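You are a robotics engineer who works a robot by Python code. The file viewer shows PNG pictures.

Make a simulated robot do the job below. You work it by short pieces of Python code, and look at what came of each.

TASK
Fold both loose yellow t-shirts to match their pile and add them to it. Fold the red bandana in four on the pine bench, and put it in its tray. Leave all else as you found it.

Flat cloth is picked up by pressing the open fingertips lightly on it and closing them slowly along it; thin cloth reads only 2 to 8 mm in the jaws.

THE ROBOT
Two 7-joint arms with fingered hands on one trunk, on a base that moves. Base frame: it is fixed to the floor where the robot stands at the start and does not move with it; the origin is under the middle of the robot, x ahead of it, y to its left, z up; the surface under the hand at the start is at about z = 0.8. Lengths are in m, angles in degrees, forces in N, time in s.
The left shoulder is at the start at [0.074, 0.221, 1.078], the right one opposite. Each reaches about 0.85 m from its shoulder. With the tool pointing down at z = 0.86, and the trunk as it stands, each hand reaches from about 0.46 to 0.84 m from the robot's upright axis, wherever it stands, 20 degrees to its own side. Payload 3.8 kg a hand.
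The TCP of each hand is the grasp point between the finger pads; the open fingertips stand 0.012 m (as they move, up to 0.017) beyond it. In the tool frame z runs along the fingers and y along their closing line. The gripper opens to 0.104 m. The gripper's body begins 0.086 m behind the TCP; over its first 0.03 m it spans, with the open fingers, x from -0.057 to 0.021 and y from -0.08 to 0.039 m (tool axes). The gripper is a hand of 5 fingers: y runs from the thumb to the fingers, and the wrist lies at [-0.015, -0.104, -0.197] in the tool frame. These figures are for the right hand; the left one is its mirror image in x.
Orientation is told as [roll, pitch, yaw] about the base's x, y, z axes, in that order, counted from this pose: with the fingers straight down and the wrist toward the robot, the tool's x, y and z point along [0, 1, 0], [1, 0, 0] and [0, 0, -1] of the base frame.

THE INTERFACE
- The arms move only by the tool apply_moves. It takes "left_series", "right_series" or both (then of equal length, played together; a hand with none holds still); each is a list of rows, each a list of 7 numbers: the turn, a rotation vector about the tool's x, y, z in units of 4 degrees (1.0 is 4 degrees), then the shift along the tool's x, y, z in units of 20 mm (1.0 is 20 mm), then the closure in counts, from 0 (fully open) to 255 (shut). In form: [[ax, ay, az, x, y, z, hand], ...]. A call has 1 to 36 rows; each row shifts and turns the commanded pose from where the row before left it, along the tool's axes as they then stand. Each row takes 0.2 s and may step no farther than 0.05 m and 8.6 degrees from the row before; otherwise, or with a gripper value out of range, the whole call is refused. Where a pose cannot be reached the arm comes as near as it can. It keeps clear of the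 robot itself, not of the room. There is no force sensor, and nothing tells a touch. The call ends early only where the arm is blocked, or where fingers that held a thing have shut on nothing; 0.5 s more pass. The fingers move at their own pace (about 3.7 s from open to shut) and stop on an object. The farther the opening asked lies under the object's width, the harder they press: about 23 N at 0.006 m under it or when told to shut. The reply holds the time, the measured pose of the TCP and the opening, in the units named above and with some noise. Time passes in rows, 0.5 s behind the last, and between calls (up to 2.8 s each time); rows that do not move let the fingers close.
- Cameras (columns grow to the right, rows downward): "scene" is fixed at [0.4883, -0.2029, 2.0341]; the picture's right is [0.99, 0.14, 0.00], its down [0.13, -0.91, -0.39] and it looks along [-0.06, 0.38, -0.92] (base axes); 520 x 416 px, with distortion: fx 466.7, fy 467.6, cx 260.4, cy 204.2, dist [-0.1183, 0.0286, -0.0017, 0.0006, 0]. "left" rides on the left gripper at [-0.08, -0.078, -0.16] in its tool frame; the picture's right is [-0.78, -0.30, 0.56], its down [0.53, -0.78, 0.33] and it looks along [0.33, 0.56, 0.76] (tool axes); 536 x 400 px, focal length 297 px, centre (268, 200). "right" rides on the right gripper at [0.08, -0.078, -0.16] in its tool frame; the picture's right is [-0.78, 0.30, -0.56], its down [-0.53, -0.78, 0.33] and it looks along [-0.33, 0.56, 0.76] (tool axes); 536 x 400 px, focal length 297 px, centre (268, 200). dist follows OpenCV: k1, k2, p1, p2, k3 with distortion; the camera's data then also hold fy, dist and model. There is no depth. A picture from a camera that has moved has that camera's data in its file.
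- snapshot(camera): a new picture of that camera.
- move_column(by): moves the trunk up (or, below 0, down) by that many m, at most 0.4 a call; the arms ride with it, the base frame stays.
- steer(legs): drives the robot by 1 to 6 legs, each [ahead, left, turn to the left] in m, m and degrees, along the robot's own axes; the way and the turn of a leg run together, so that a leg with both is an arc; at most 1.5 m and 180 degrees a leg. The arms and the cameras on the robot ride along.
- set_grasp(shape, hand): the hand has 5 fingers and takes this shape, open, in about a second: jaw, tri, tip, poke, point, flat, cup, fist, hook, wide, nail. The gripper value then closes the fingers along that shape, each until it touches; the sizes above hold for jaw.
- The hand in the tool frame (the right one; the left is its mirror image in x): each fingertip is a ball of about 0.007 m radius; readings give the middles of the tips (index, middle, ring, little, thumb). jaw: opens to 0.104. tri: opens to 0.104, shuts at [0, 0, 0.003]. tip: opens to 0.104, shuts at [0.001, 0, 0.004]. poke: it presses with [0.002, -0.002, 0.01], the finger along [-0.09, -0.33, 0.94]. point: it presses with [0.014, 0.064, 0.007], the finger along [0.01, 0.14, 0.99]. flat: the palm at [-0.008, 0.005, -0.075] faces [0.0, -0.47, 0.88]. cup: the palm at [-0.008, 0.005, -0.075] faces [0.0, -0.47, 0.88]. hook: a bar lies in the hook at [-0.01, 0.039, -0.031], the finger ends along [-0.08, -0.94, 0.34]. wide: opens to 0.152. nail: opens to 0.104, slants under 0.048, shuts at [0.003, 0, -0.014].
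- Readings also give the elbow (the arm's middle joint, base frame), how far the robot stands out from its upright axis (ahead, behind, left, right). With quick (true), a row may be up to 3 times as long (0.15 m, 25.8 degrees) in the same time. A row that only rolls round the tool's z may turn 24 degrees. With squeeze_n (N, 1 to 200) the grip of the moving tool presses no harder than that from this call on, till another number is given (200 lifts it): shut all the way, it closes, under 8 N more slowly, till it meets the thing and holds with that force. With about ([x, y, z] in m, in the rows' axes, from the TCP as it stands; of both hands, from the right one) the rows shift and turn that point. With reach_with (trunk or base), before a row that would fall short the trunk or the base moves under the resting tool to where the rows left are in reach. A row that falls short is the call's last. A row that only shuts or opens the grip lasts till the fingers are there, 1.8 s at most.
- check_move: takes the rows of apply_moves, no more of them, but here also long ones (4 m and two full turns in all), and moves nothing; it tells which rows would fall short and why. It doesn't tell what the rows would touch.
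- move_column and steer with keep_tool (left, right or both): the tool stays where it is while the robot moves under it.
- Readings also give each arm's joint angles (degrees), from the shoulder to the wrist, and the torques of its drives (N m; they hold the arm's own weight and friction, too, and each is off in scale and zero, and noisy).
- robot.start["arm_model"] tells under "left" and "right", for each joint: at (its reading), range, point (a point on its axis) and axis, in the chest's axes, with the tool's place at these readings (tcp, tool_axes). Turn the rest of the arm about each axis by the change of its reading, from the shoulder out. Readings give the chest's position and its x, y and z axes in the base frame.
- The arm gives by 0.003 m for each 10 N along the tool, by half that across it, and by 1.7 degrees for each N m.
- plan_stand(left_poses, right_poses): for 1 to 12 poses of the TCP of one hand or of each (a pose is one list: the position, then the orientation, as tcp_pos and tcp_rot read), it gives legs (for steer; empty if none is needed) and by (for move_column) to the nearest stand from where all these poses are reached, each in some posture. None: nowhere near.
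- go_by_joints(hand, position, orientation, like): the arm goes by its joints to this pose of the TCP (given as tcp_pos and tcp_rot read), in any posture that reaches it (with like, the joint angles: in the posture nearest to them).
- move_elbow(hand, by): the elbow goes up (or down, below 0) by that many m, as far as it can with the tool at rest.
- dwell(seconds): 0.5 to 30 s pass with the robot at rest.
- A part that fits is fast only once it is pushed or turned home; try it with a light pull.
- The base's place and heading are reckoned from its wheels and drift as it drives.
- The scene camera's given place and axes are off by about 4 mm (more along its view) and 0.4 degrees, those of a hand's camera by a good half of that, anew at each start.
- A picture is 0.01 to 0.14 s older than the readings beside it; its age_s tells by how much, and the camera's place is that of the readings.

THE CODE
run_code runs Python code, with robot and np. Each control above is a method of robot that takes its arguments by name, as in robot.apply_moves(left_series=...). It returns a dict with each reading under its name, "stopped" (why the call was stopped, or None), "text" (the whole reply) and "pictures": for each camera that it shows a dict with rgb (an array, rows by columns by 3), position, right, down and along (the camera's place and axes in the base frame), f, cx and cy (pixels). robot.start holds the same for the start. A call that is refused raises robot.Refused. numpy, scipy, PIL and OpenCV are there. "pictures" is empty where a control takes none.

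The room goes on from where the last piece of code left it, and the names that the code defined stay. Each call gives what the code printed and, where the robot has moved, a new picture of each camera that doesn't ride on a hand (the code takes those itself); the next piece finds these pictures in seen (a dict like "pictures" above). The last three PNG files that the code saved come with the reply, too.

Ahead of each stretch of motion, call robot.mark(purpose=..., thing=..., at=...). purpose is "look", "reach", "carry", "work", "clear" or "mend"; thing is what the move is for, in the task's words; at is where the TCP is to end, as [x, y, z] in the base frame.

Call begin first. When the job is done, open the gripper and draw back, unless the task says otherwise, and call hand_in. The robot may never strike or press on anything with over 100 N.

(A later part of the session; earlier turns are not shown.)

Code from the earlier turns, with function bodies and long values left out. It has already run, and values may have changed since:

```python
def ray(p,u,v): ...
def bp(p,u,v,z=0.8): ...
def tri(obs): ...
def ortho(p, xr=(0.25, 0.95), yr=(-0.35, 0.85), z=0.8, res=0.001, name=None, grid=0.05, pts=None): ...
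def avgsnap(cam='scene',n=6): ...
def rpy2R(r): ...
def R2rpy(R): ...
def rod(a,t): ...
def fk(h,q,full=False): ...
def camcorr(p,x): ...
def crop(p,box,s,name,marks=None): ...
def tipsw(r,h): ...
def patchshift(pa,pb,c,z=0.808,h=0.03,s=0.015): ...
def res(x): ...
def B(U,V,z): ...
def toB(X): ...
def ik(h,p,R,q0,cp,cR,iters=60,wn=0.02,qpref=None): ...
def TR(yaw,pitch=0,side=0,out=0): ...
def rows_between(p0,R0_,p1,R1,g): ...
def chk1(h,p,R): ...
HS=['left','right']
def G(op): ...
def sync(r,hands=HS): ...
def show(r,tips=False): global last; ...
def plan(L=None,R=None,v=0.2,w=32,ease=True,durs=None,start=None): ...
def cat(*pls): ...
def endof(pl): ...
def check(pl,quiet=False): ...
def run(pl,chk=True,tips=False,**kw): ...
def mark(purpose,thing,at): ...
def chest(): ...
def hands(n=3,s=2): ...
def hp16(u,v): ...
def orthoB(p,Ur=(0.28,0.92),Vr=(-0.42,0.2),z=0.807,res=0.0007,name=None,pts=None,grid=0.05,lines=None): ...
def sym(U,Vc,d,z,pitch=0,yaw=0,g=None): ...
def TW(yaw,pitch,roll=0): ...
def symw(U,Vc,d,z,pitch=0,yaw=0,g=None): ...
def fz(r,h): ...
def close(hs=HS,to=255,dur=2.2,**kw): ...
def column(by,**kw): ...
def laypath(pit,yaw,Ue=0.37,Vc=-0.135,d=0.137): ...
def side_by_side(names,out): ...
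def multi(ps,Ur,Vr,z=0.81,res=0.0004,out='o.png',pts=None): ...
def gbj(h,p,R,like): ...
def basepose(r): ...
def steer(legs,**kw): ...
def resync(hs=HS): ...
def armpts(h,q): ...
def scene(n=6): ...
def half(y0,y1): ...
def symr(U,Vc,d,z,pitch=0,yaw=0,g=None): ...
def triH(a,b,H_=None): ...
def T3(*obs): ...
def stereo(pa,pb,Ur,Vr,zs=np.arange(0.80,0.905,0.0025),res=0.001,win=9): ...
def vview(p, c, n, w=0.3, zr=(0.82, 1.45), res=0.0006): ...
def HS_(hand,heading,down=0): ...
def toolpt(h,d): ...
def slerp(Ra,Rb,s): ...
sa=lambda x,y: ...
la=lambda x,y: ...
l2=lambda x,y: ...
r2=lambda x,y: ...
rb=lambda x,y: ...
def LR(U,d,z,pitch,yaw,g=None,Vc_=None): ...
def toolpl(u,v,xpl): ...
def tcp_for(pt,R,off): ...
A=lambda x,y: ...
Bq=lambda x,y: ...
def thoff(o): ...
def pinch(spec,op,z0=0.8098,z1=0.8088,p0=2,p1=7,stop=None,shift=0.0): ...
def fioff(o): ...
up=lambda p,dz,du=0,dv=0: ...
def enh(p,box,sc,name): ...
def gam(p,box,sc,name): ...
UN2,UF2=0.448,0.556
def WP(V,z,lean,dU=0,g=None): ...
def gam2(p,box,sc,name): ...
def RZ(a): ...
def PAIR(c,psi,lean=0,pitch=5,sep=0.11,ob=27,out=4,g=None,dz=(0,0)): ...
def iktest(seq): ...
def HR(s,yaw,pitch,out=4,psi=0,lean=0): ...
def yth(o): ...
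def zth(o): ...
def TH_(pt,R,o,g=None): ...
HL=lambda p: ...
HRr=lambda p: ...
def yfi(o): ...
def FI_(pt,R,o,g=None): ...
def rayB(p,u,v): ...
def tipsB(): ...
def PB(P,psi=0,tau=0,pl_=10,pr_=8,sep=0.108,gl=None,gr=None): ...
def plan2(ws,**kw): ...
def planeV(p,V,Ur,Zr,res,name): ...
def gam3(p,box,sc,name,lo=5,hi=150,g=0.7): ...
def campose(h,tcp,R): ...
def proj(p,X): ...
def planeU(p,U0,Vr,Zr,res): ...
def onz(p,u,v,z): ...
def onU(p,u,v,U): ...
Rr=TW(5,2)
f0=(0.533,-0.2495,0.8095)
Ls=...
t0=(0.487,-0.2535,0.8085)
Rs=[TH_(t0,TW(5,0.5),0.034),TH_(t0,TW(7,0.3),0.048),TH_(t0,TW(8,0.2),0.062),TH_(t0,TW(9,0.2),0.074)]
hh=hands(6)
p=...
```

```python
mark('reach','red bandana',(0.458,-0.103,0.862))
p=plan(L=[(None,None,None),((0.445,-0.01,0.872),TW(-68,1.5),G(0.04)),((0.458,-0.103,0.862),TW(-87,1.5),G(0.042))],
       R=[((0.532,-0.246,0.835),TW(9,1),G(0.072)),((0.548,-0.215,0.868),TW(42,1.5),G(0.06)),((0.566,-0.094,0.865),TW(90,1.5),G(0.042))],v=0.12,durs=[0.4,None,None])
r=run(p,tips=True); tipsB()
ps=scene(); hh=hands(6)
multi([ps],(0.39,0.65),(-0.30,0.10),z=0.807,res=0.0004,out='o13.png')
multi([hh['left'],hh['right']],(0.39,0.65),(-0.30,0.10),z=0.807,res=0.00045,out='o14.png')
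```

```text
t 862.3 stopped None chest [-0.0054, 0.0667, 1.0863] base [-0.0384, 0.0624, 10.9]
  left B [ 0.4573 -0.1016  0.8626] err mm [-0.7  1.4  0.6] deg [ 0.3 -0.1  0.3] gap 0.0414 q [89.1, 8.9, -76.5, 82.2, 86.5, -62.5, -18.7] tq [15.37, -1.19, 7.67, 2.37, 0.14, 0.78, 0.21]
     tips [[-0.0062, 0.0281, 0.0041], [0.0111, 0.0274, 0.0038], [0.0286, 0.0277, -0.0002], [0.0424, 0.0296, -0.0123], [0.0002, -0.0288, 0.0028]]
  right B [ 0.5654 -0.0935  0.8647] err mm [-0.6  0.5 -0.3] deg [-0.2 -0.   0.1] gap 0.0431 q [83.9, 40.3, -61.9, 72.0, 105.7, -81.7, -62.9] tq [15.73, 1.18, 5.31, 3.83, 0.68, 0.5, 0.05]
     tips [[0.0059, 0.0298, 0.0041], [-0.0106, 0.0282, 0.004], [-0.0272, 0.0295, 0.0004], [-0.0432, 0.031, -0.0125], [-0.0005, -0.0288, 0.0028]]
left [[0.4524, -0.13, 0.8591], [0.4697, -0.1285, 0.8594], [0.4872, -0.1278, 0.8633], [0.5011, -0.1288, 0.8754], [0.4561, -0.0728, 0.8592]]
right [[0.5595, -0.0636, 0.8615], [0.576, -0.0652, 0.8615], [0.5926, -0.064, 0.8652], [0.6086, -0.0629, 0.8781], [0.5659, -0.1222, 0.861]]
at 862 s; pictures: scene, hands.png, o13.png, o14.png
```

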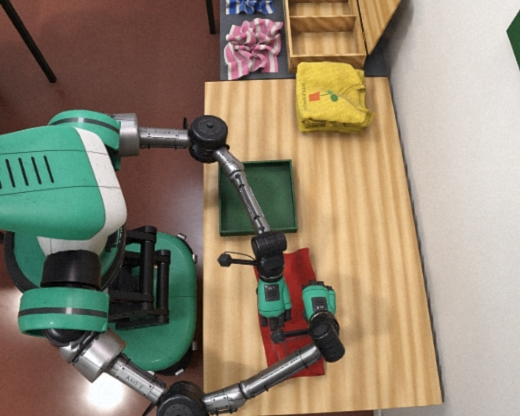

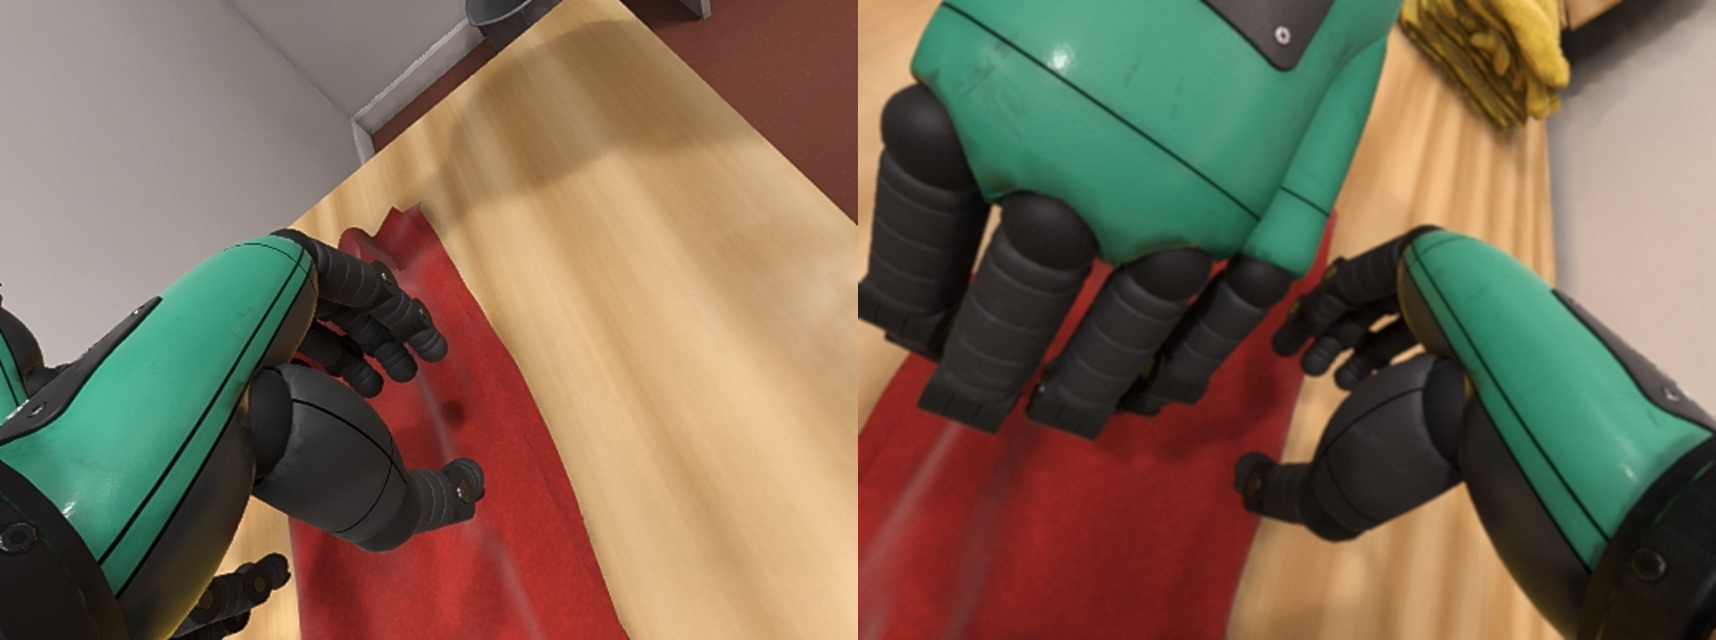

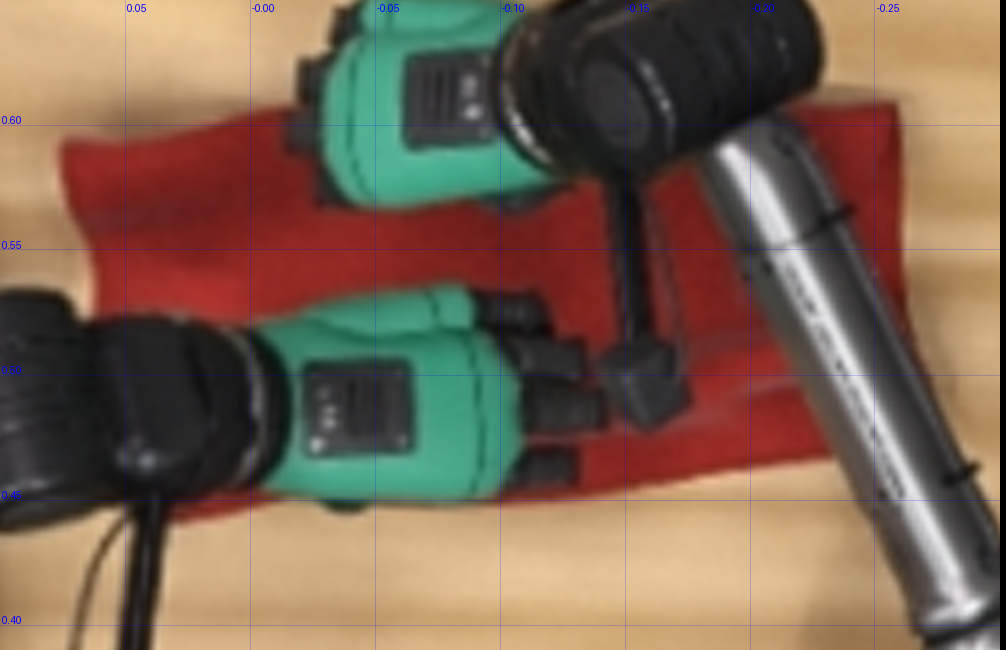

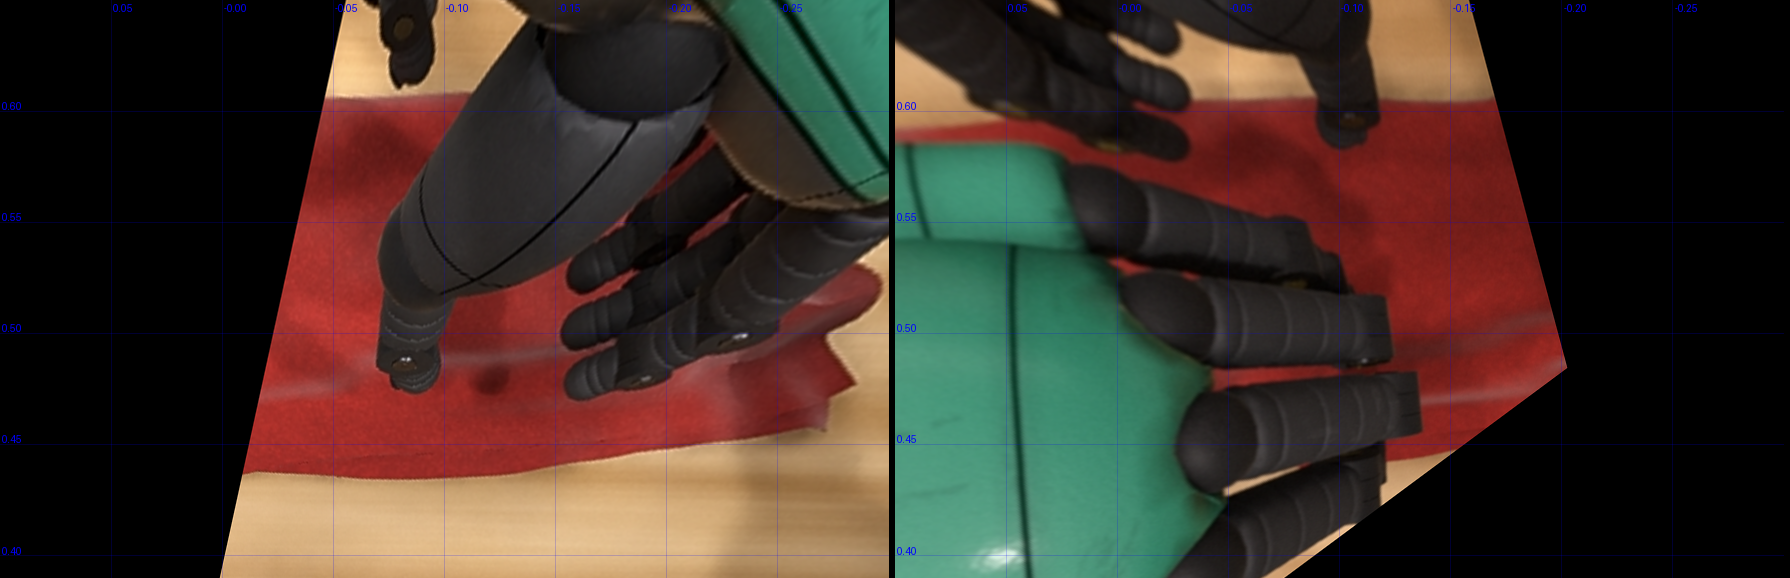

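```python
mark('reach','red bandana',(0.461,-0.106,0.811))
PL=(0.4615,-0.1065); PR=(0.567,-0.0955)
RLg=lambda pt: TW(-86,pt); RRg=lambda pt: TW(92,pt)
p=plan(L=[((*PL,0.825),RLg(1.5),G(0.045)),((*PL,0.8105),RLg(1.5),G(0.045))],R=[((*PR,0.826),RRg(1.5),G(0.045)),((*PR,0.8112),RRg(1.5),G(0.045))],v=0.07,durs=[None,0.5])
r=run(p,tips=True,squeeze_n=9); tipsB()
mark('work','red bandana',(0.461,-0.106,0.845))
p=plan(L=[(None,RLg(2.2),G(0.028)),((*PL,0.8108),RLg(3),G(0.012)),((*PL,0.8115),RLg(3.5),255),(None,None,255)],
       R=[(None,RRg(2.2),G(0.028)),((*PR,0.8114),RRg(3),G(0.012)),((*PR,0.812),RRg(3.5),255),(None,None,255)],durs=[0.7,0.65,0.45,0.4],ease=False)
# shut in one step at the end
for h in HS:
    for row in p[h]['rows']:
        if row[6]>G(0.0115): row[6]=255.0
r=run(p,chk=False,tips=True,squeeze_n=9); tipsB()
hh=hands(6)
gam3(hh['left'],(150,100,400,400),4,'l.png',lo=5,hi=150,g=0.8)
gam3(hh['right'],(100,100,350,400),4,'r.png',lo=5,hi=150,g=0.8)
```

```text
t 864.4 stopped None chest [-0.0059, 0.0668, 1.0852] base [-0.0384, 0.0624, 10.9]
  left B [ 0.4607 -0.1059  0.8143] err mm [-0.8  0.6  3.8] deg [0.4 0.3 0.3] gap 0.0442 q [86.0, 8.2, -80.2, 80.0, 83.9, -57.5, -19.6] tq [12.78, -1.99, 4.74, 1.66, 0.03, 0.19, 0.11]
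     tips [[-0.0064, 0.0284, 0.0035], [0.0106, 0.03, 0.0041], [0.0283, 0.0305, 0.0005], [0.043, 0.0323, -0.0119], [0.001, -0.0293, 0.0034]]
  right B [ 0.5662 -0.0953  0.8134] err mm [-0.8  0.2  2.2] deg [ 0.1 -0.   0.2] gap 0.0442 q [79.6, 38.7, -62.4, 68.8, 104.2, -79.6, -68.8] tq [14.44, 0.82, 3.61, 3.63, 0.41, 0.07, 0.05]
     tips [[0.0059, 0.0299, 0.0039], [-0.0114, 0.0287, 0.0044], [-0.0266, 0.0307, -0.0001], [-0.0429, 0.0322, -0.0122], [0.0009, -0.0295, 0.0027]]
left [[0.4562, -0.1347, 0.8113], [0.4733, -0.1352, 0.8108], [0.491, -0.1345, 0.8145], [0.5057, -0.1351, 0.827], [0.4598, -0.0766, 0.8103]]
right [[0.5593, -0.0655, 0.8102], [0.5766, -0.0661, 0.8097], [0.5918, -0.0637, 0.8143], [0.608, -0.062, 0.8264], [0.5662, -0.1247, 0.81]]
t 867.1 stopped None chest [-0.0056, 0.0668, 1.0851] base [-0.0384, 0.0624, 10.9]
  left B [ 0.4604 -0.1052  0.8136] err mm [-1.1  1.3  2.1] deg [0.1 0.2 0.3] gap 0.0103 q [84.7, 9.8, -79.5, 81.6, 84.0, -55.7, -20.4] tq [13.74, -1.95, 6.2, 2.36, 0.19, 0.27, 0.17]
     tips [[-0.006, 0.0104, 0.003], [0.0105, 0.0116, 0.0029], [0.0278, 0.0085, 0.0004], [0.0434, 0.0099, -0.0127], [0.0004, -0.0067, 0.0009]]
  right B [ 0.5666 -0.0953  0.8133] err mm [-0.4  0.2  1.3] deg [ 0.2 -0.2  0.2] gap 0.0106 q [78.8, 39.0, -61.4, 68.4, 105.5, -79.4, -70.1] tq [14.71, 1.51, 3.78, 3.45, 0.28, 0.27, -0.04]
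     tips [[0.0065, 0.0103, 0.0026], [-0.0109, 0.0111, 0.0028], [-0.0274, 0.0081, 0.0012], [-0.0432, 0.0097, -0.0118], [0.0017, -0.0043, -0.0006]]
left [[0.4551, -0.1161, 0.8112], [0.4716, -0.1162, 0.8114], [0.4887, -0.1119, 0.8138], [0.5042, -0.1115, 0.827], [0.4603, -0.0985, 0.8123]]
right [[0.5598, -0.085, 0.8113], [0.5771, -0.0837, 0.8112], [0.5937, -0.0862, 0.8127], [0.6094, -0.0849, 0.8258], [0.565, -0.0996, 0.8136]]
at 867 s; pictures: scene, hands.png, l.png, r.png
```

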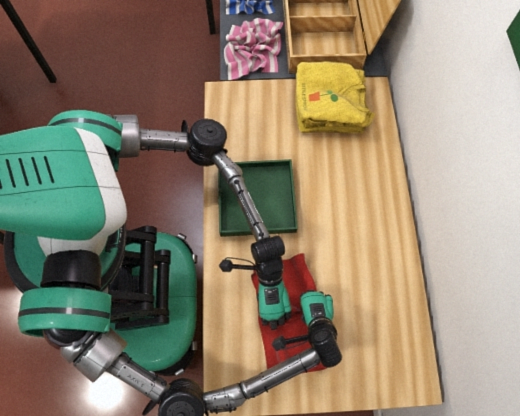

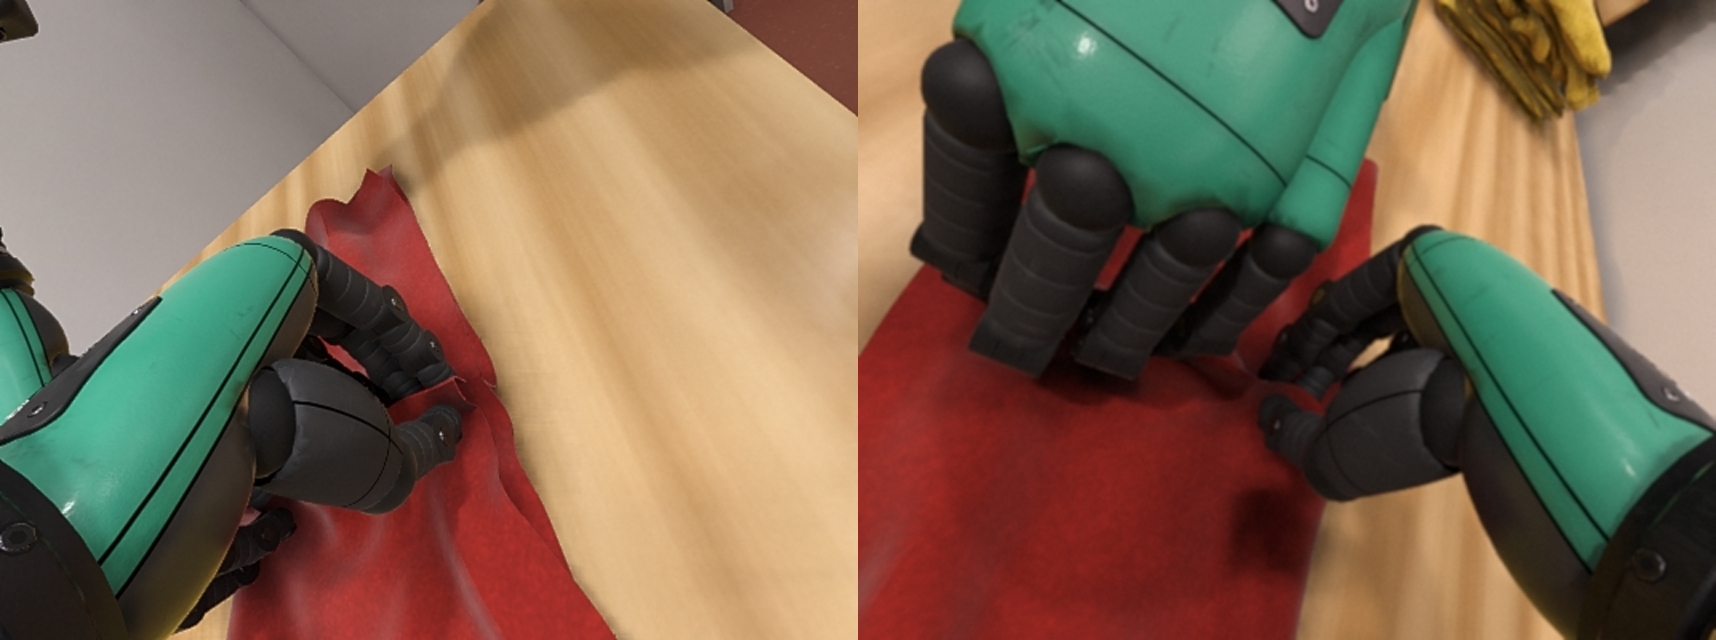

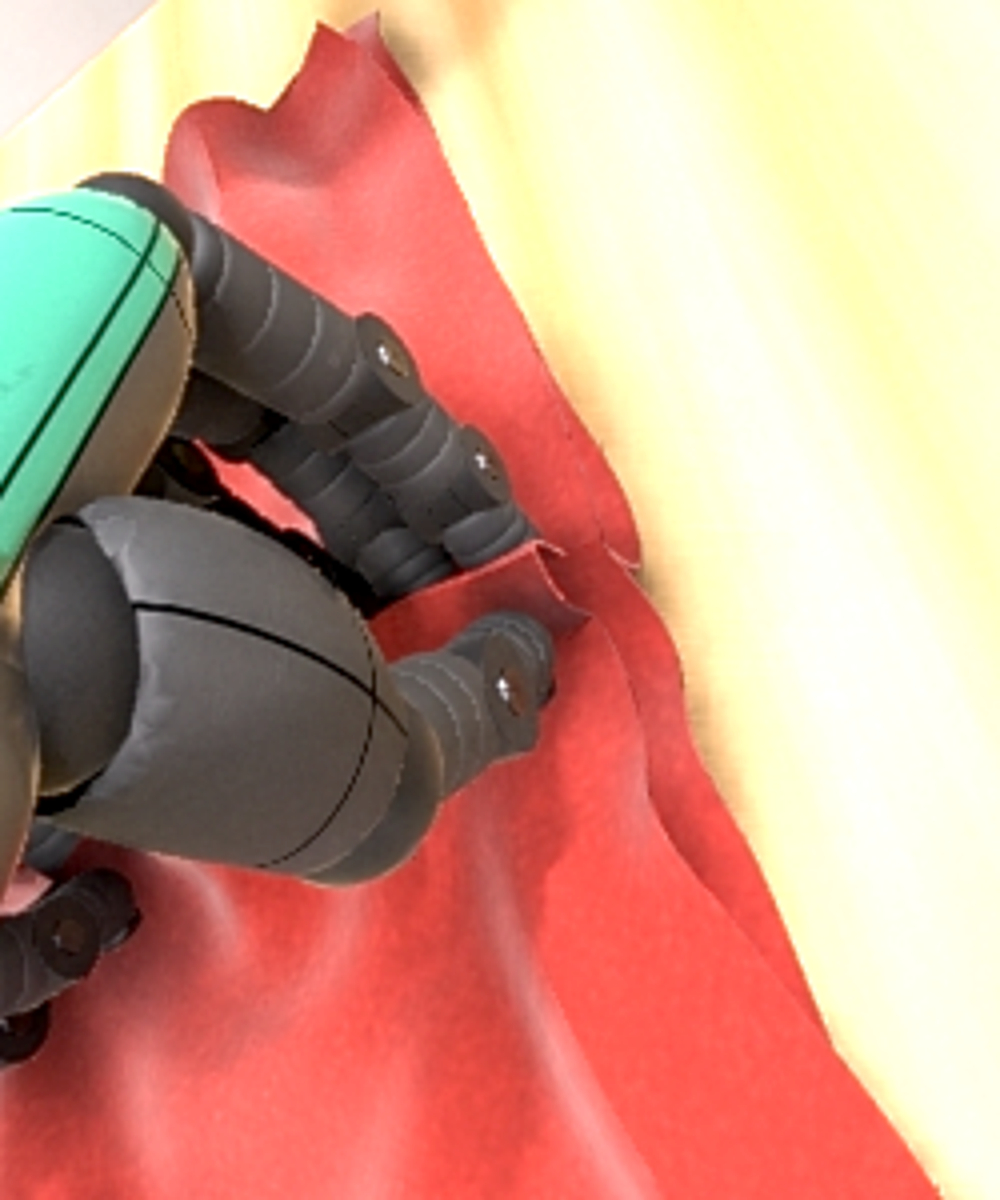

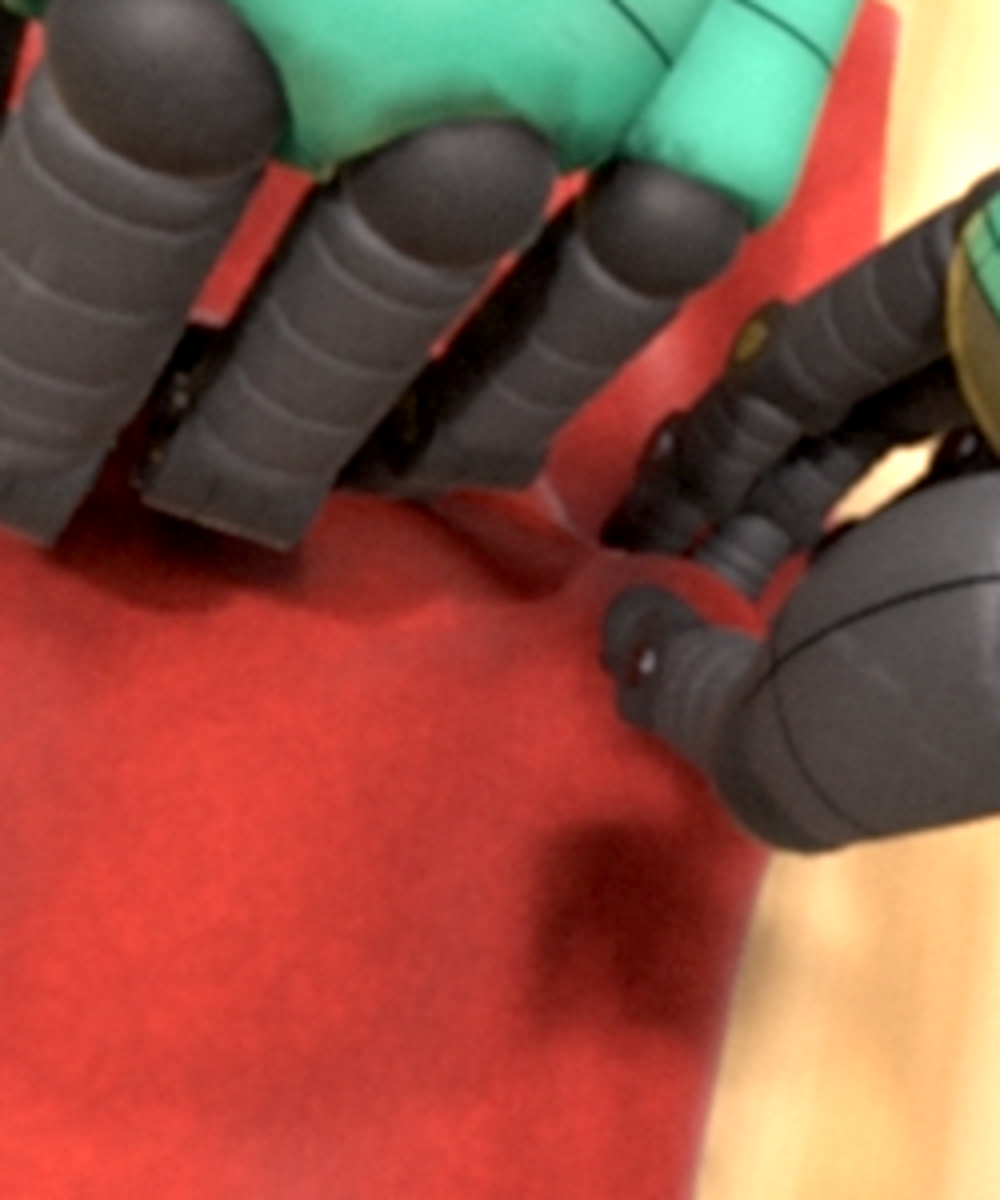

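```python
p=plan(L=[((*PL,0.858),RLg(2),255)],R=[((*PR,0.858),RRg(2),255)],durs=[1.0])
r=run(p,tips=True); tipsB()
ps=scene(); hh=hands(6)
gam3(hh['left'],(150,100,400,400),4,'l.png',lo=5,hi=170,g=0.8)
multi([ps],(0.39,0.65),(-0.30,0.10),z=0.807,res=0.0004,out='o15.png')
```

```text
t 869.3 stopped None chest [-0.0055, 0.0667, 1.0861] base [-0.0384, 0.0624, 10.9]
  left B [ 0.4607 -0.1055  0.8588] err mm [-0.8  1.   0.8] deg [-0.2  0.3  0.3] gap 0.0037 q [88.7, 9.0, -77.0, 82.2, 85.5, -60.7, -18.0] tq [14.84, -2.19, 7.83, 1.88, 0.2, 0.72, 0.13]
     tips [[-0.0057, 0.0093, 0.0038], [0.0109, 0.0085, 0.0033], [0.0282, 0.0036, 0.0002], [0.0437, 0.0057, -0.0122], [-0.0007, -0.0061, 0.0024]]
  right B [ 0.5662 -0.0954  0.8581] err mm [-0.8  0.1  0.1] deg [-0.1 -0.1  0.2] gap 0.0088 q [83.4, 39.6, -61.8, 70.3, 106.2, -82.6, -66.0] tq [16.0, 0.38, 4.96, 3.47, 0.7, 0.36, -0.02]
     tips [[0.0059, 0.0089, 0.0025], [-0.0114, 0.0095, 0.003], [-0.0268, 0.0053, 0.0013], [-0.0423, 0.0091, -0.0128], [0.001, -0.0045, -0.0005]]
left [[0.4557, -0.1153, 0.8553], [0.4722, -0.1134, 0.8559], [0.4891, -0.1072, 0.8589], [0.5046, -0.1078, 0.8714], [0.4596, -0.0995, 0.8562]]
right [[0.5601, -0.0866, 0.8559], [0.5773, -0.0854, 0.8555], [0.5929, -0.0892, 0.857], [0.6082, -0.0854, 0.8713], [0.5654, -0.0999, 0.8584]]
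at 869 s; pictures: scene, hands.png, l.png, o15.png
```

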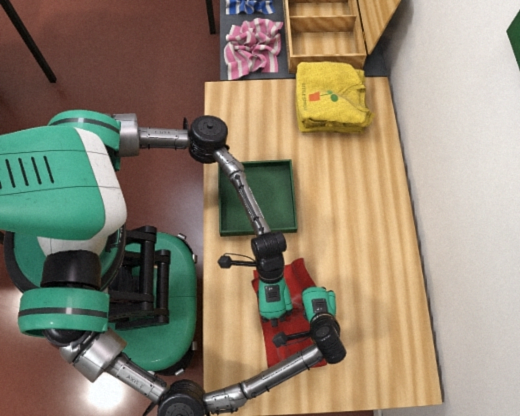

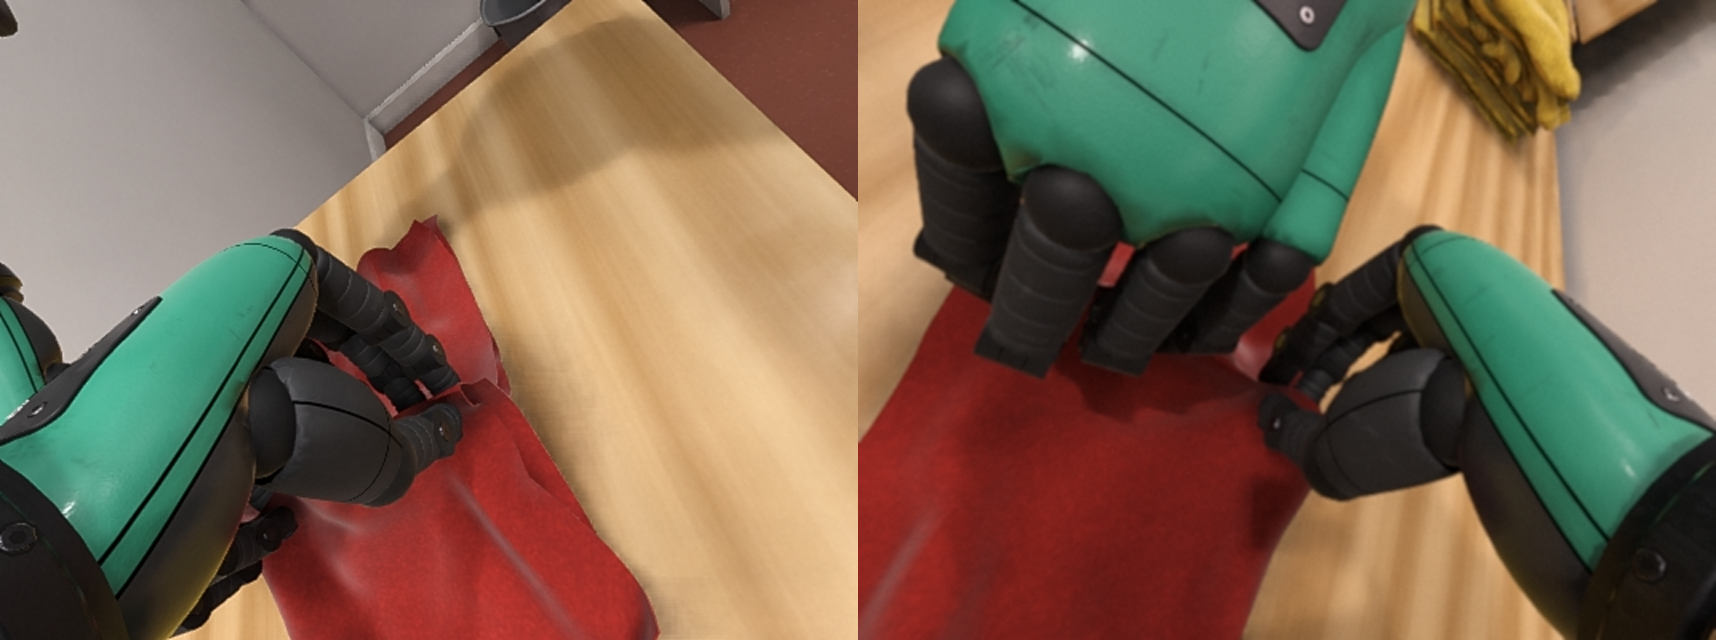

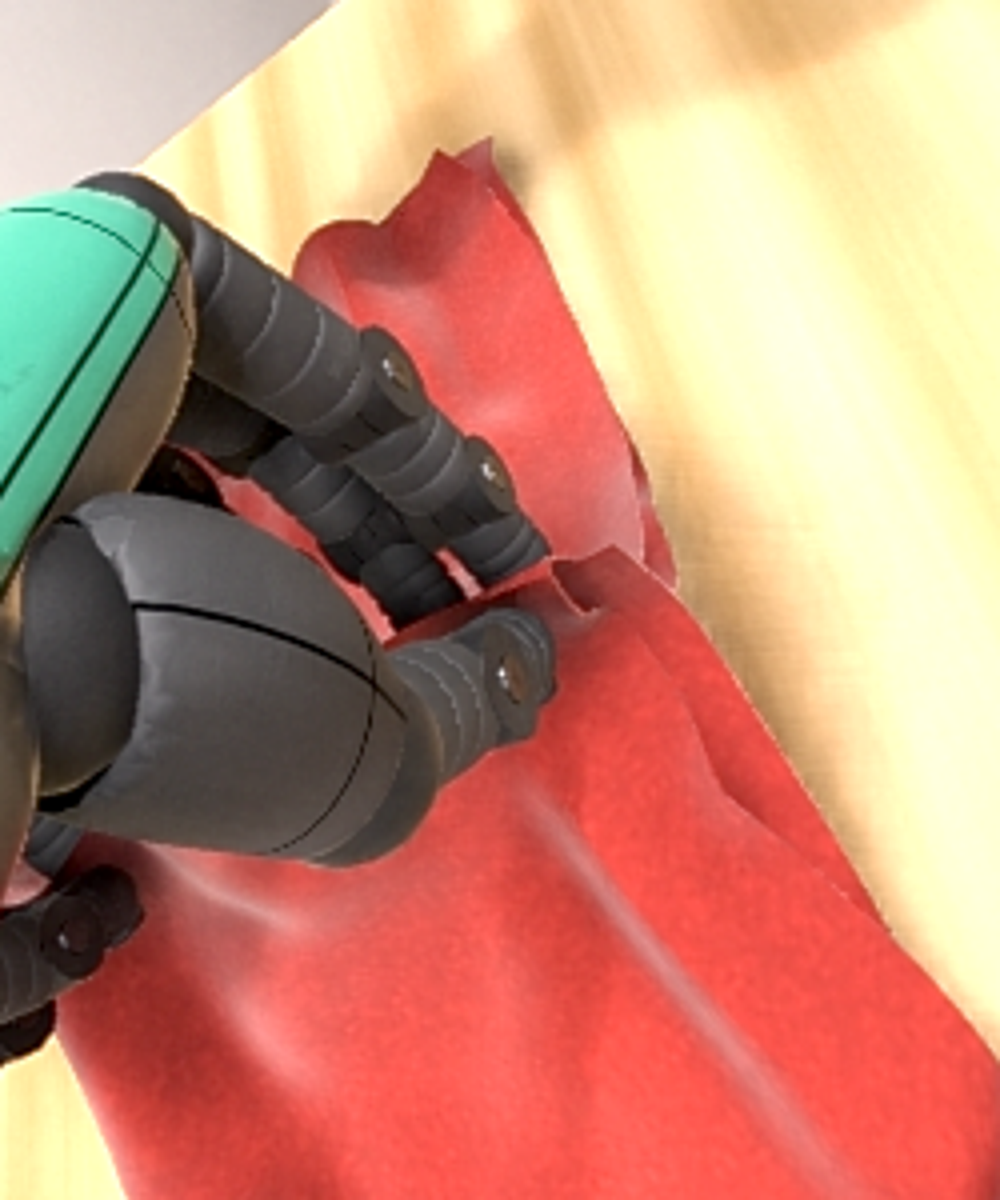

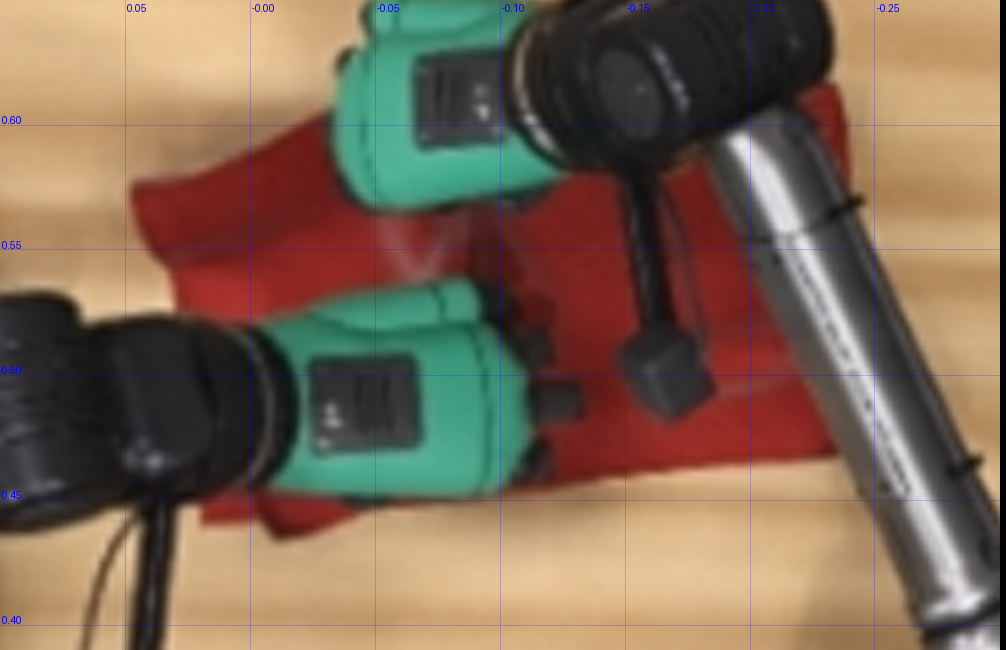

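```python
mark('work','red bandana',(0.461,-0.112,0.975))
p=plan(L=[((0.4615,-0.112,0.975),RLg(2),255)],R=[((0.567,-0.101,0.975),RRg(2),255)],v=0.07)
r=run(p,tips=True); tipsB()
ps=scene(); hh=hands(6)
gam3(hh['left'],(130,200,400,400),5,'l.png',lo=5,hi=170,g=0.8)
gam3(hh['right'],(0,150,330,400),4,'r.png',lo=5,hi=170,g=0.8)
```

```text
t 871.9 stopped None chest [-0.0056, 0.0667, 1.0862] base [-0.0384, 0.0624, 10.9]
  left B [ 0.461  -0.1112  0.9756] err mm [-0.5  0.8  0.6] deg [ 0.  -0.1  0.3] gap 0.0037 q [99.2, 5.2, -69.8, 78.1, 92.1, -70.9, -15.4] tq [14.8, -0.19, 7.64, 1.74, 0.17, 0.75, 0.21]
     tips [[-0.0057, 0.0093, 0.0038], [0.011, 0.0097, 0.0038], [0.0271, 0.004, 0.0021], [0.0433, 0.0047, -0.0127], [-0.0011, -0.0061, 0.0017]]
  right B [ 0.5675 -0.1011  0.9747] err mm [ 0.5 -0.1 -0.3] deg [-0.1 -0.1  0.2] gap 0.0088 q [95.1, 37.9, -59.3, 67.0, 108.9, -92.9, -59.8] tq [15.95, -0.48, 4.71, 3.19, 0.63, 0.44, 0.02]
     tips [[0.0059, 0.0089, 0.0025], [-0.0109, 0.0096, 0.0025], [-0.0268, 0.0053, 0.0013], [-0.0423, 0.0091, -0.0128], [0.001, -0.0045, -0.0005]]
left [[0.456, -0.121, 0.9721], [0.4727, -0.1203, 0.9721], [0.4883, -0.1135, 0.9736], [0.5045, -0.1127, 0.9884], [0.4595, -0.1053, 0.9737]]
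right [[0.5613, -0.0923, 0.9725], [0.5781, -0.0911, 0.9726], [0.5941, -0.0949, 0.9736], [0.6095, -0.0912, 0.9879], [0.5666, -0.1057, 0.975]]
at 873 s; pictures: scene, hands.png, l.png, r.png
```

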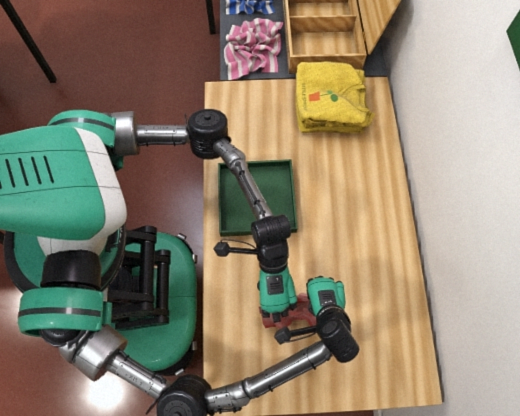

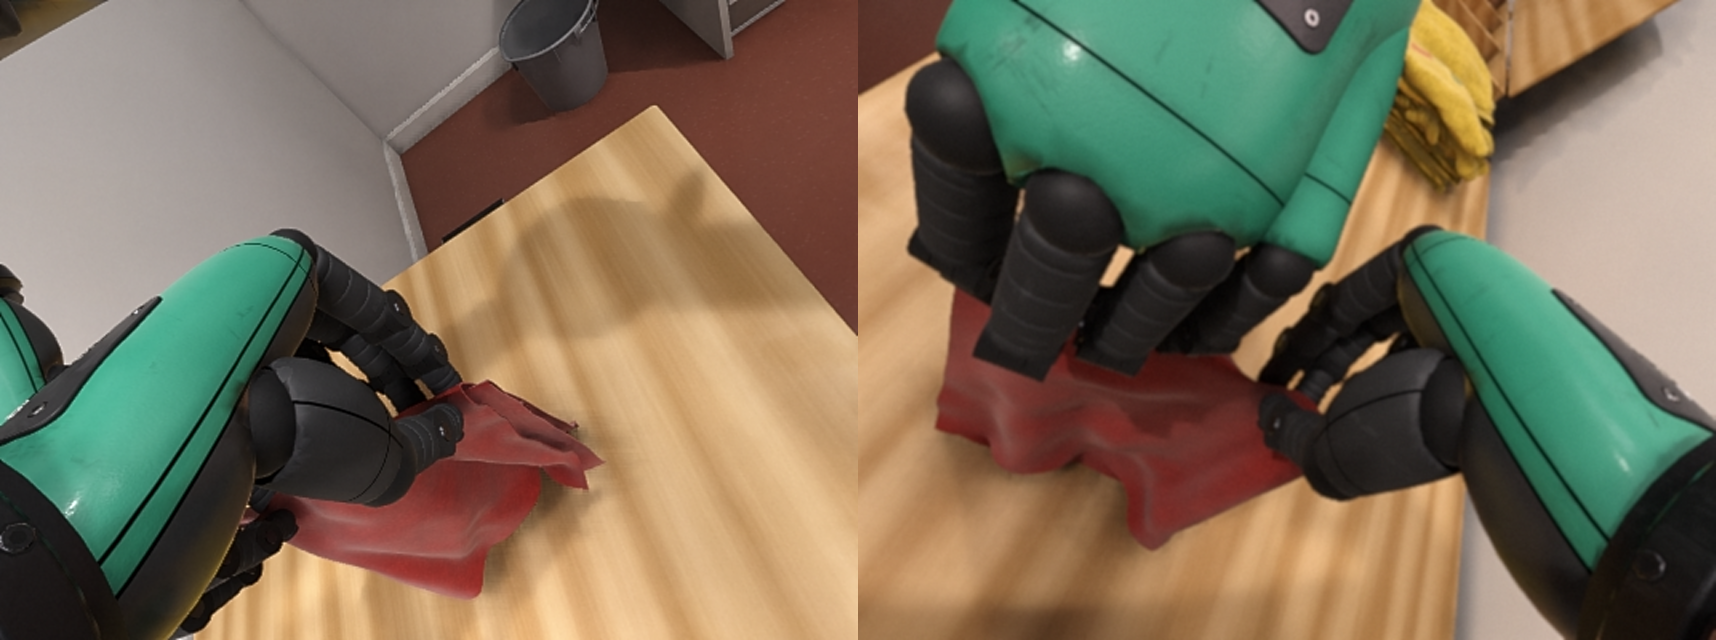

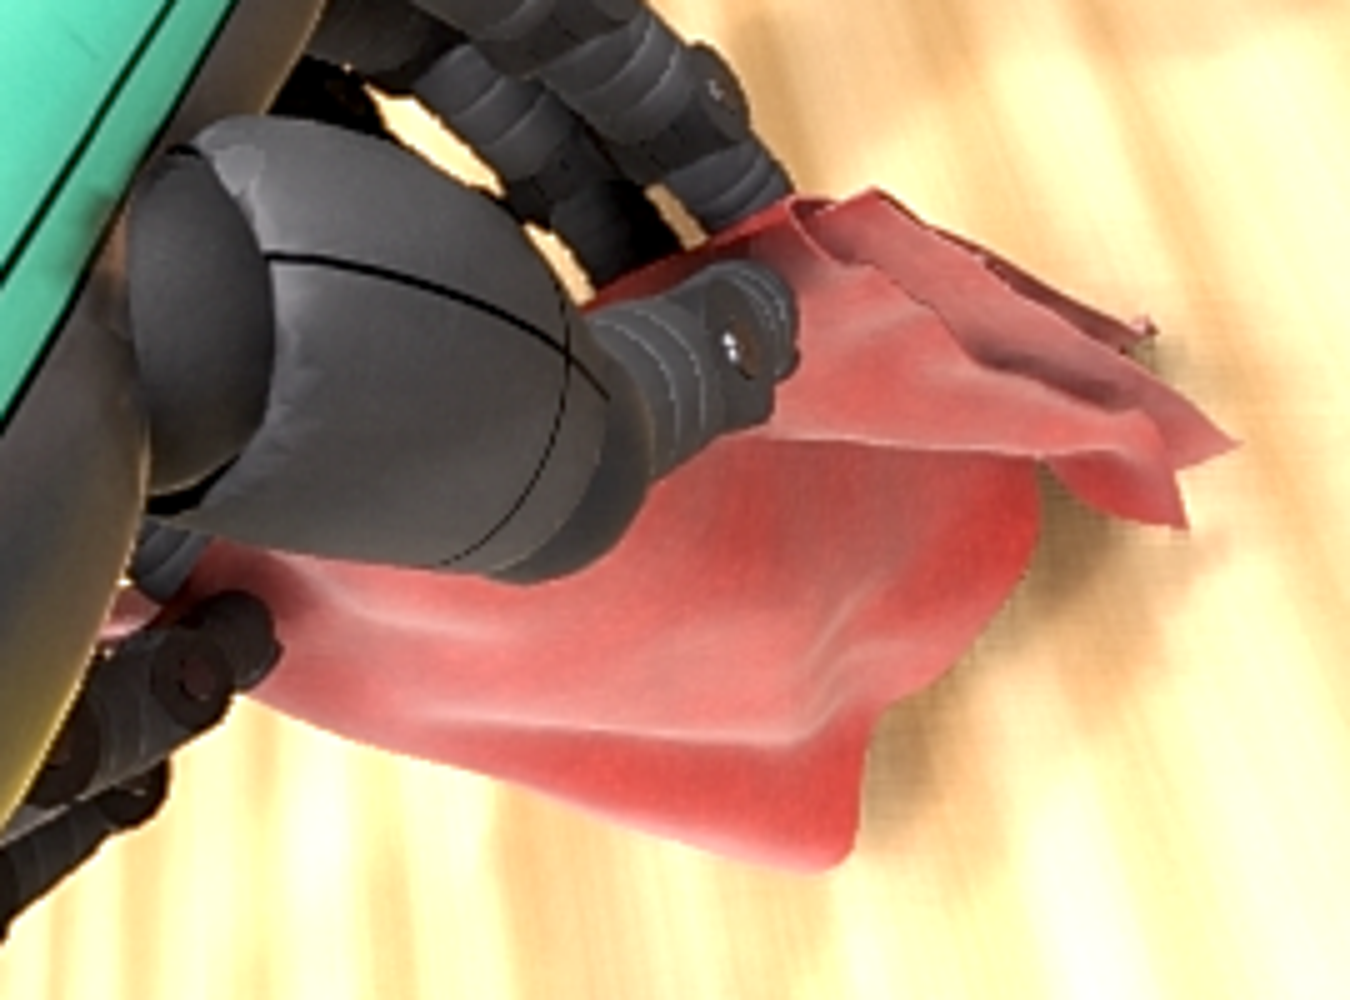

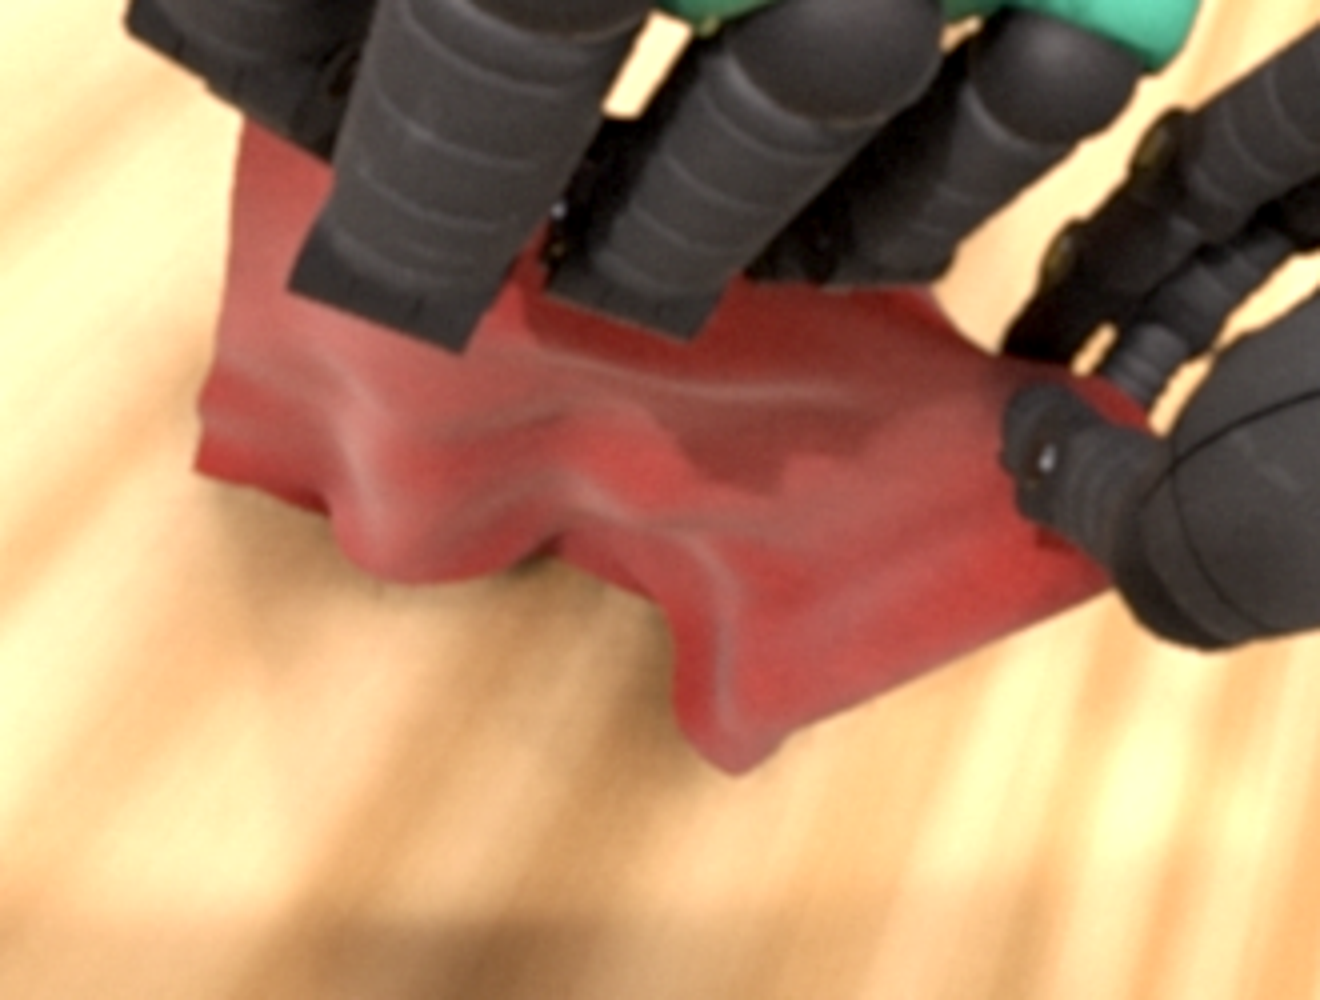

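```python
planeV(hh['left'],-0.098,(0.38,0.66),(0.77,1.0),0.0004,'/tmp/w/a.bmp'); planeV(hh['right'],-0.118,(0.38,0.66),(0.77,1.0),0.0004,'/tmp/w/b.bmp')
side_by_side(['/tmp/w/a.bmp','/tmp/w/b.bmp'],'pv.png')
gam3(ps,(250,270,340,350),10,'s.png',lo=5,hi=200,g=0.8)
multi([hh['left'],hh['right']],(0.39,0.65),(-0.22,0.0),z=0.815,res=0.0004,out='o16.png')
for h in HS: print(h,np.round(toB(hh[h]['position']),3))
```

```text
left [ 0.376 -0.032  1.133]
right [ 0.49  -0.187  1.131]
at 873 s; pictures: pv.png, s.png, o16.png
```

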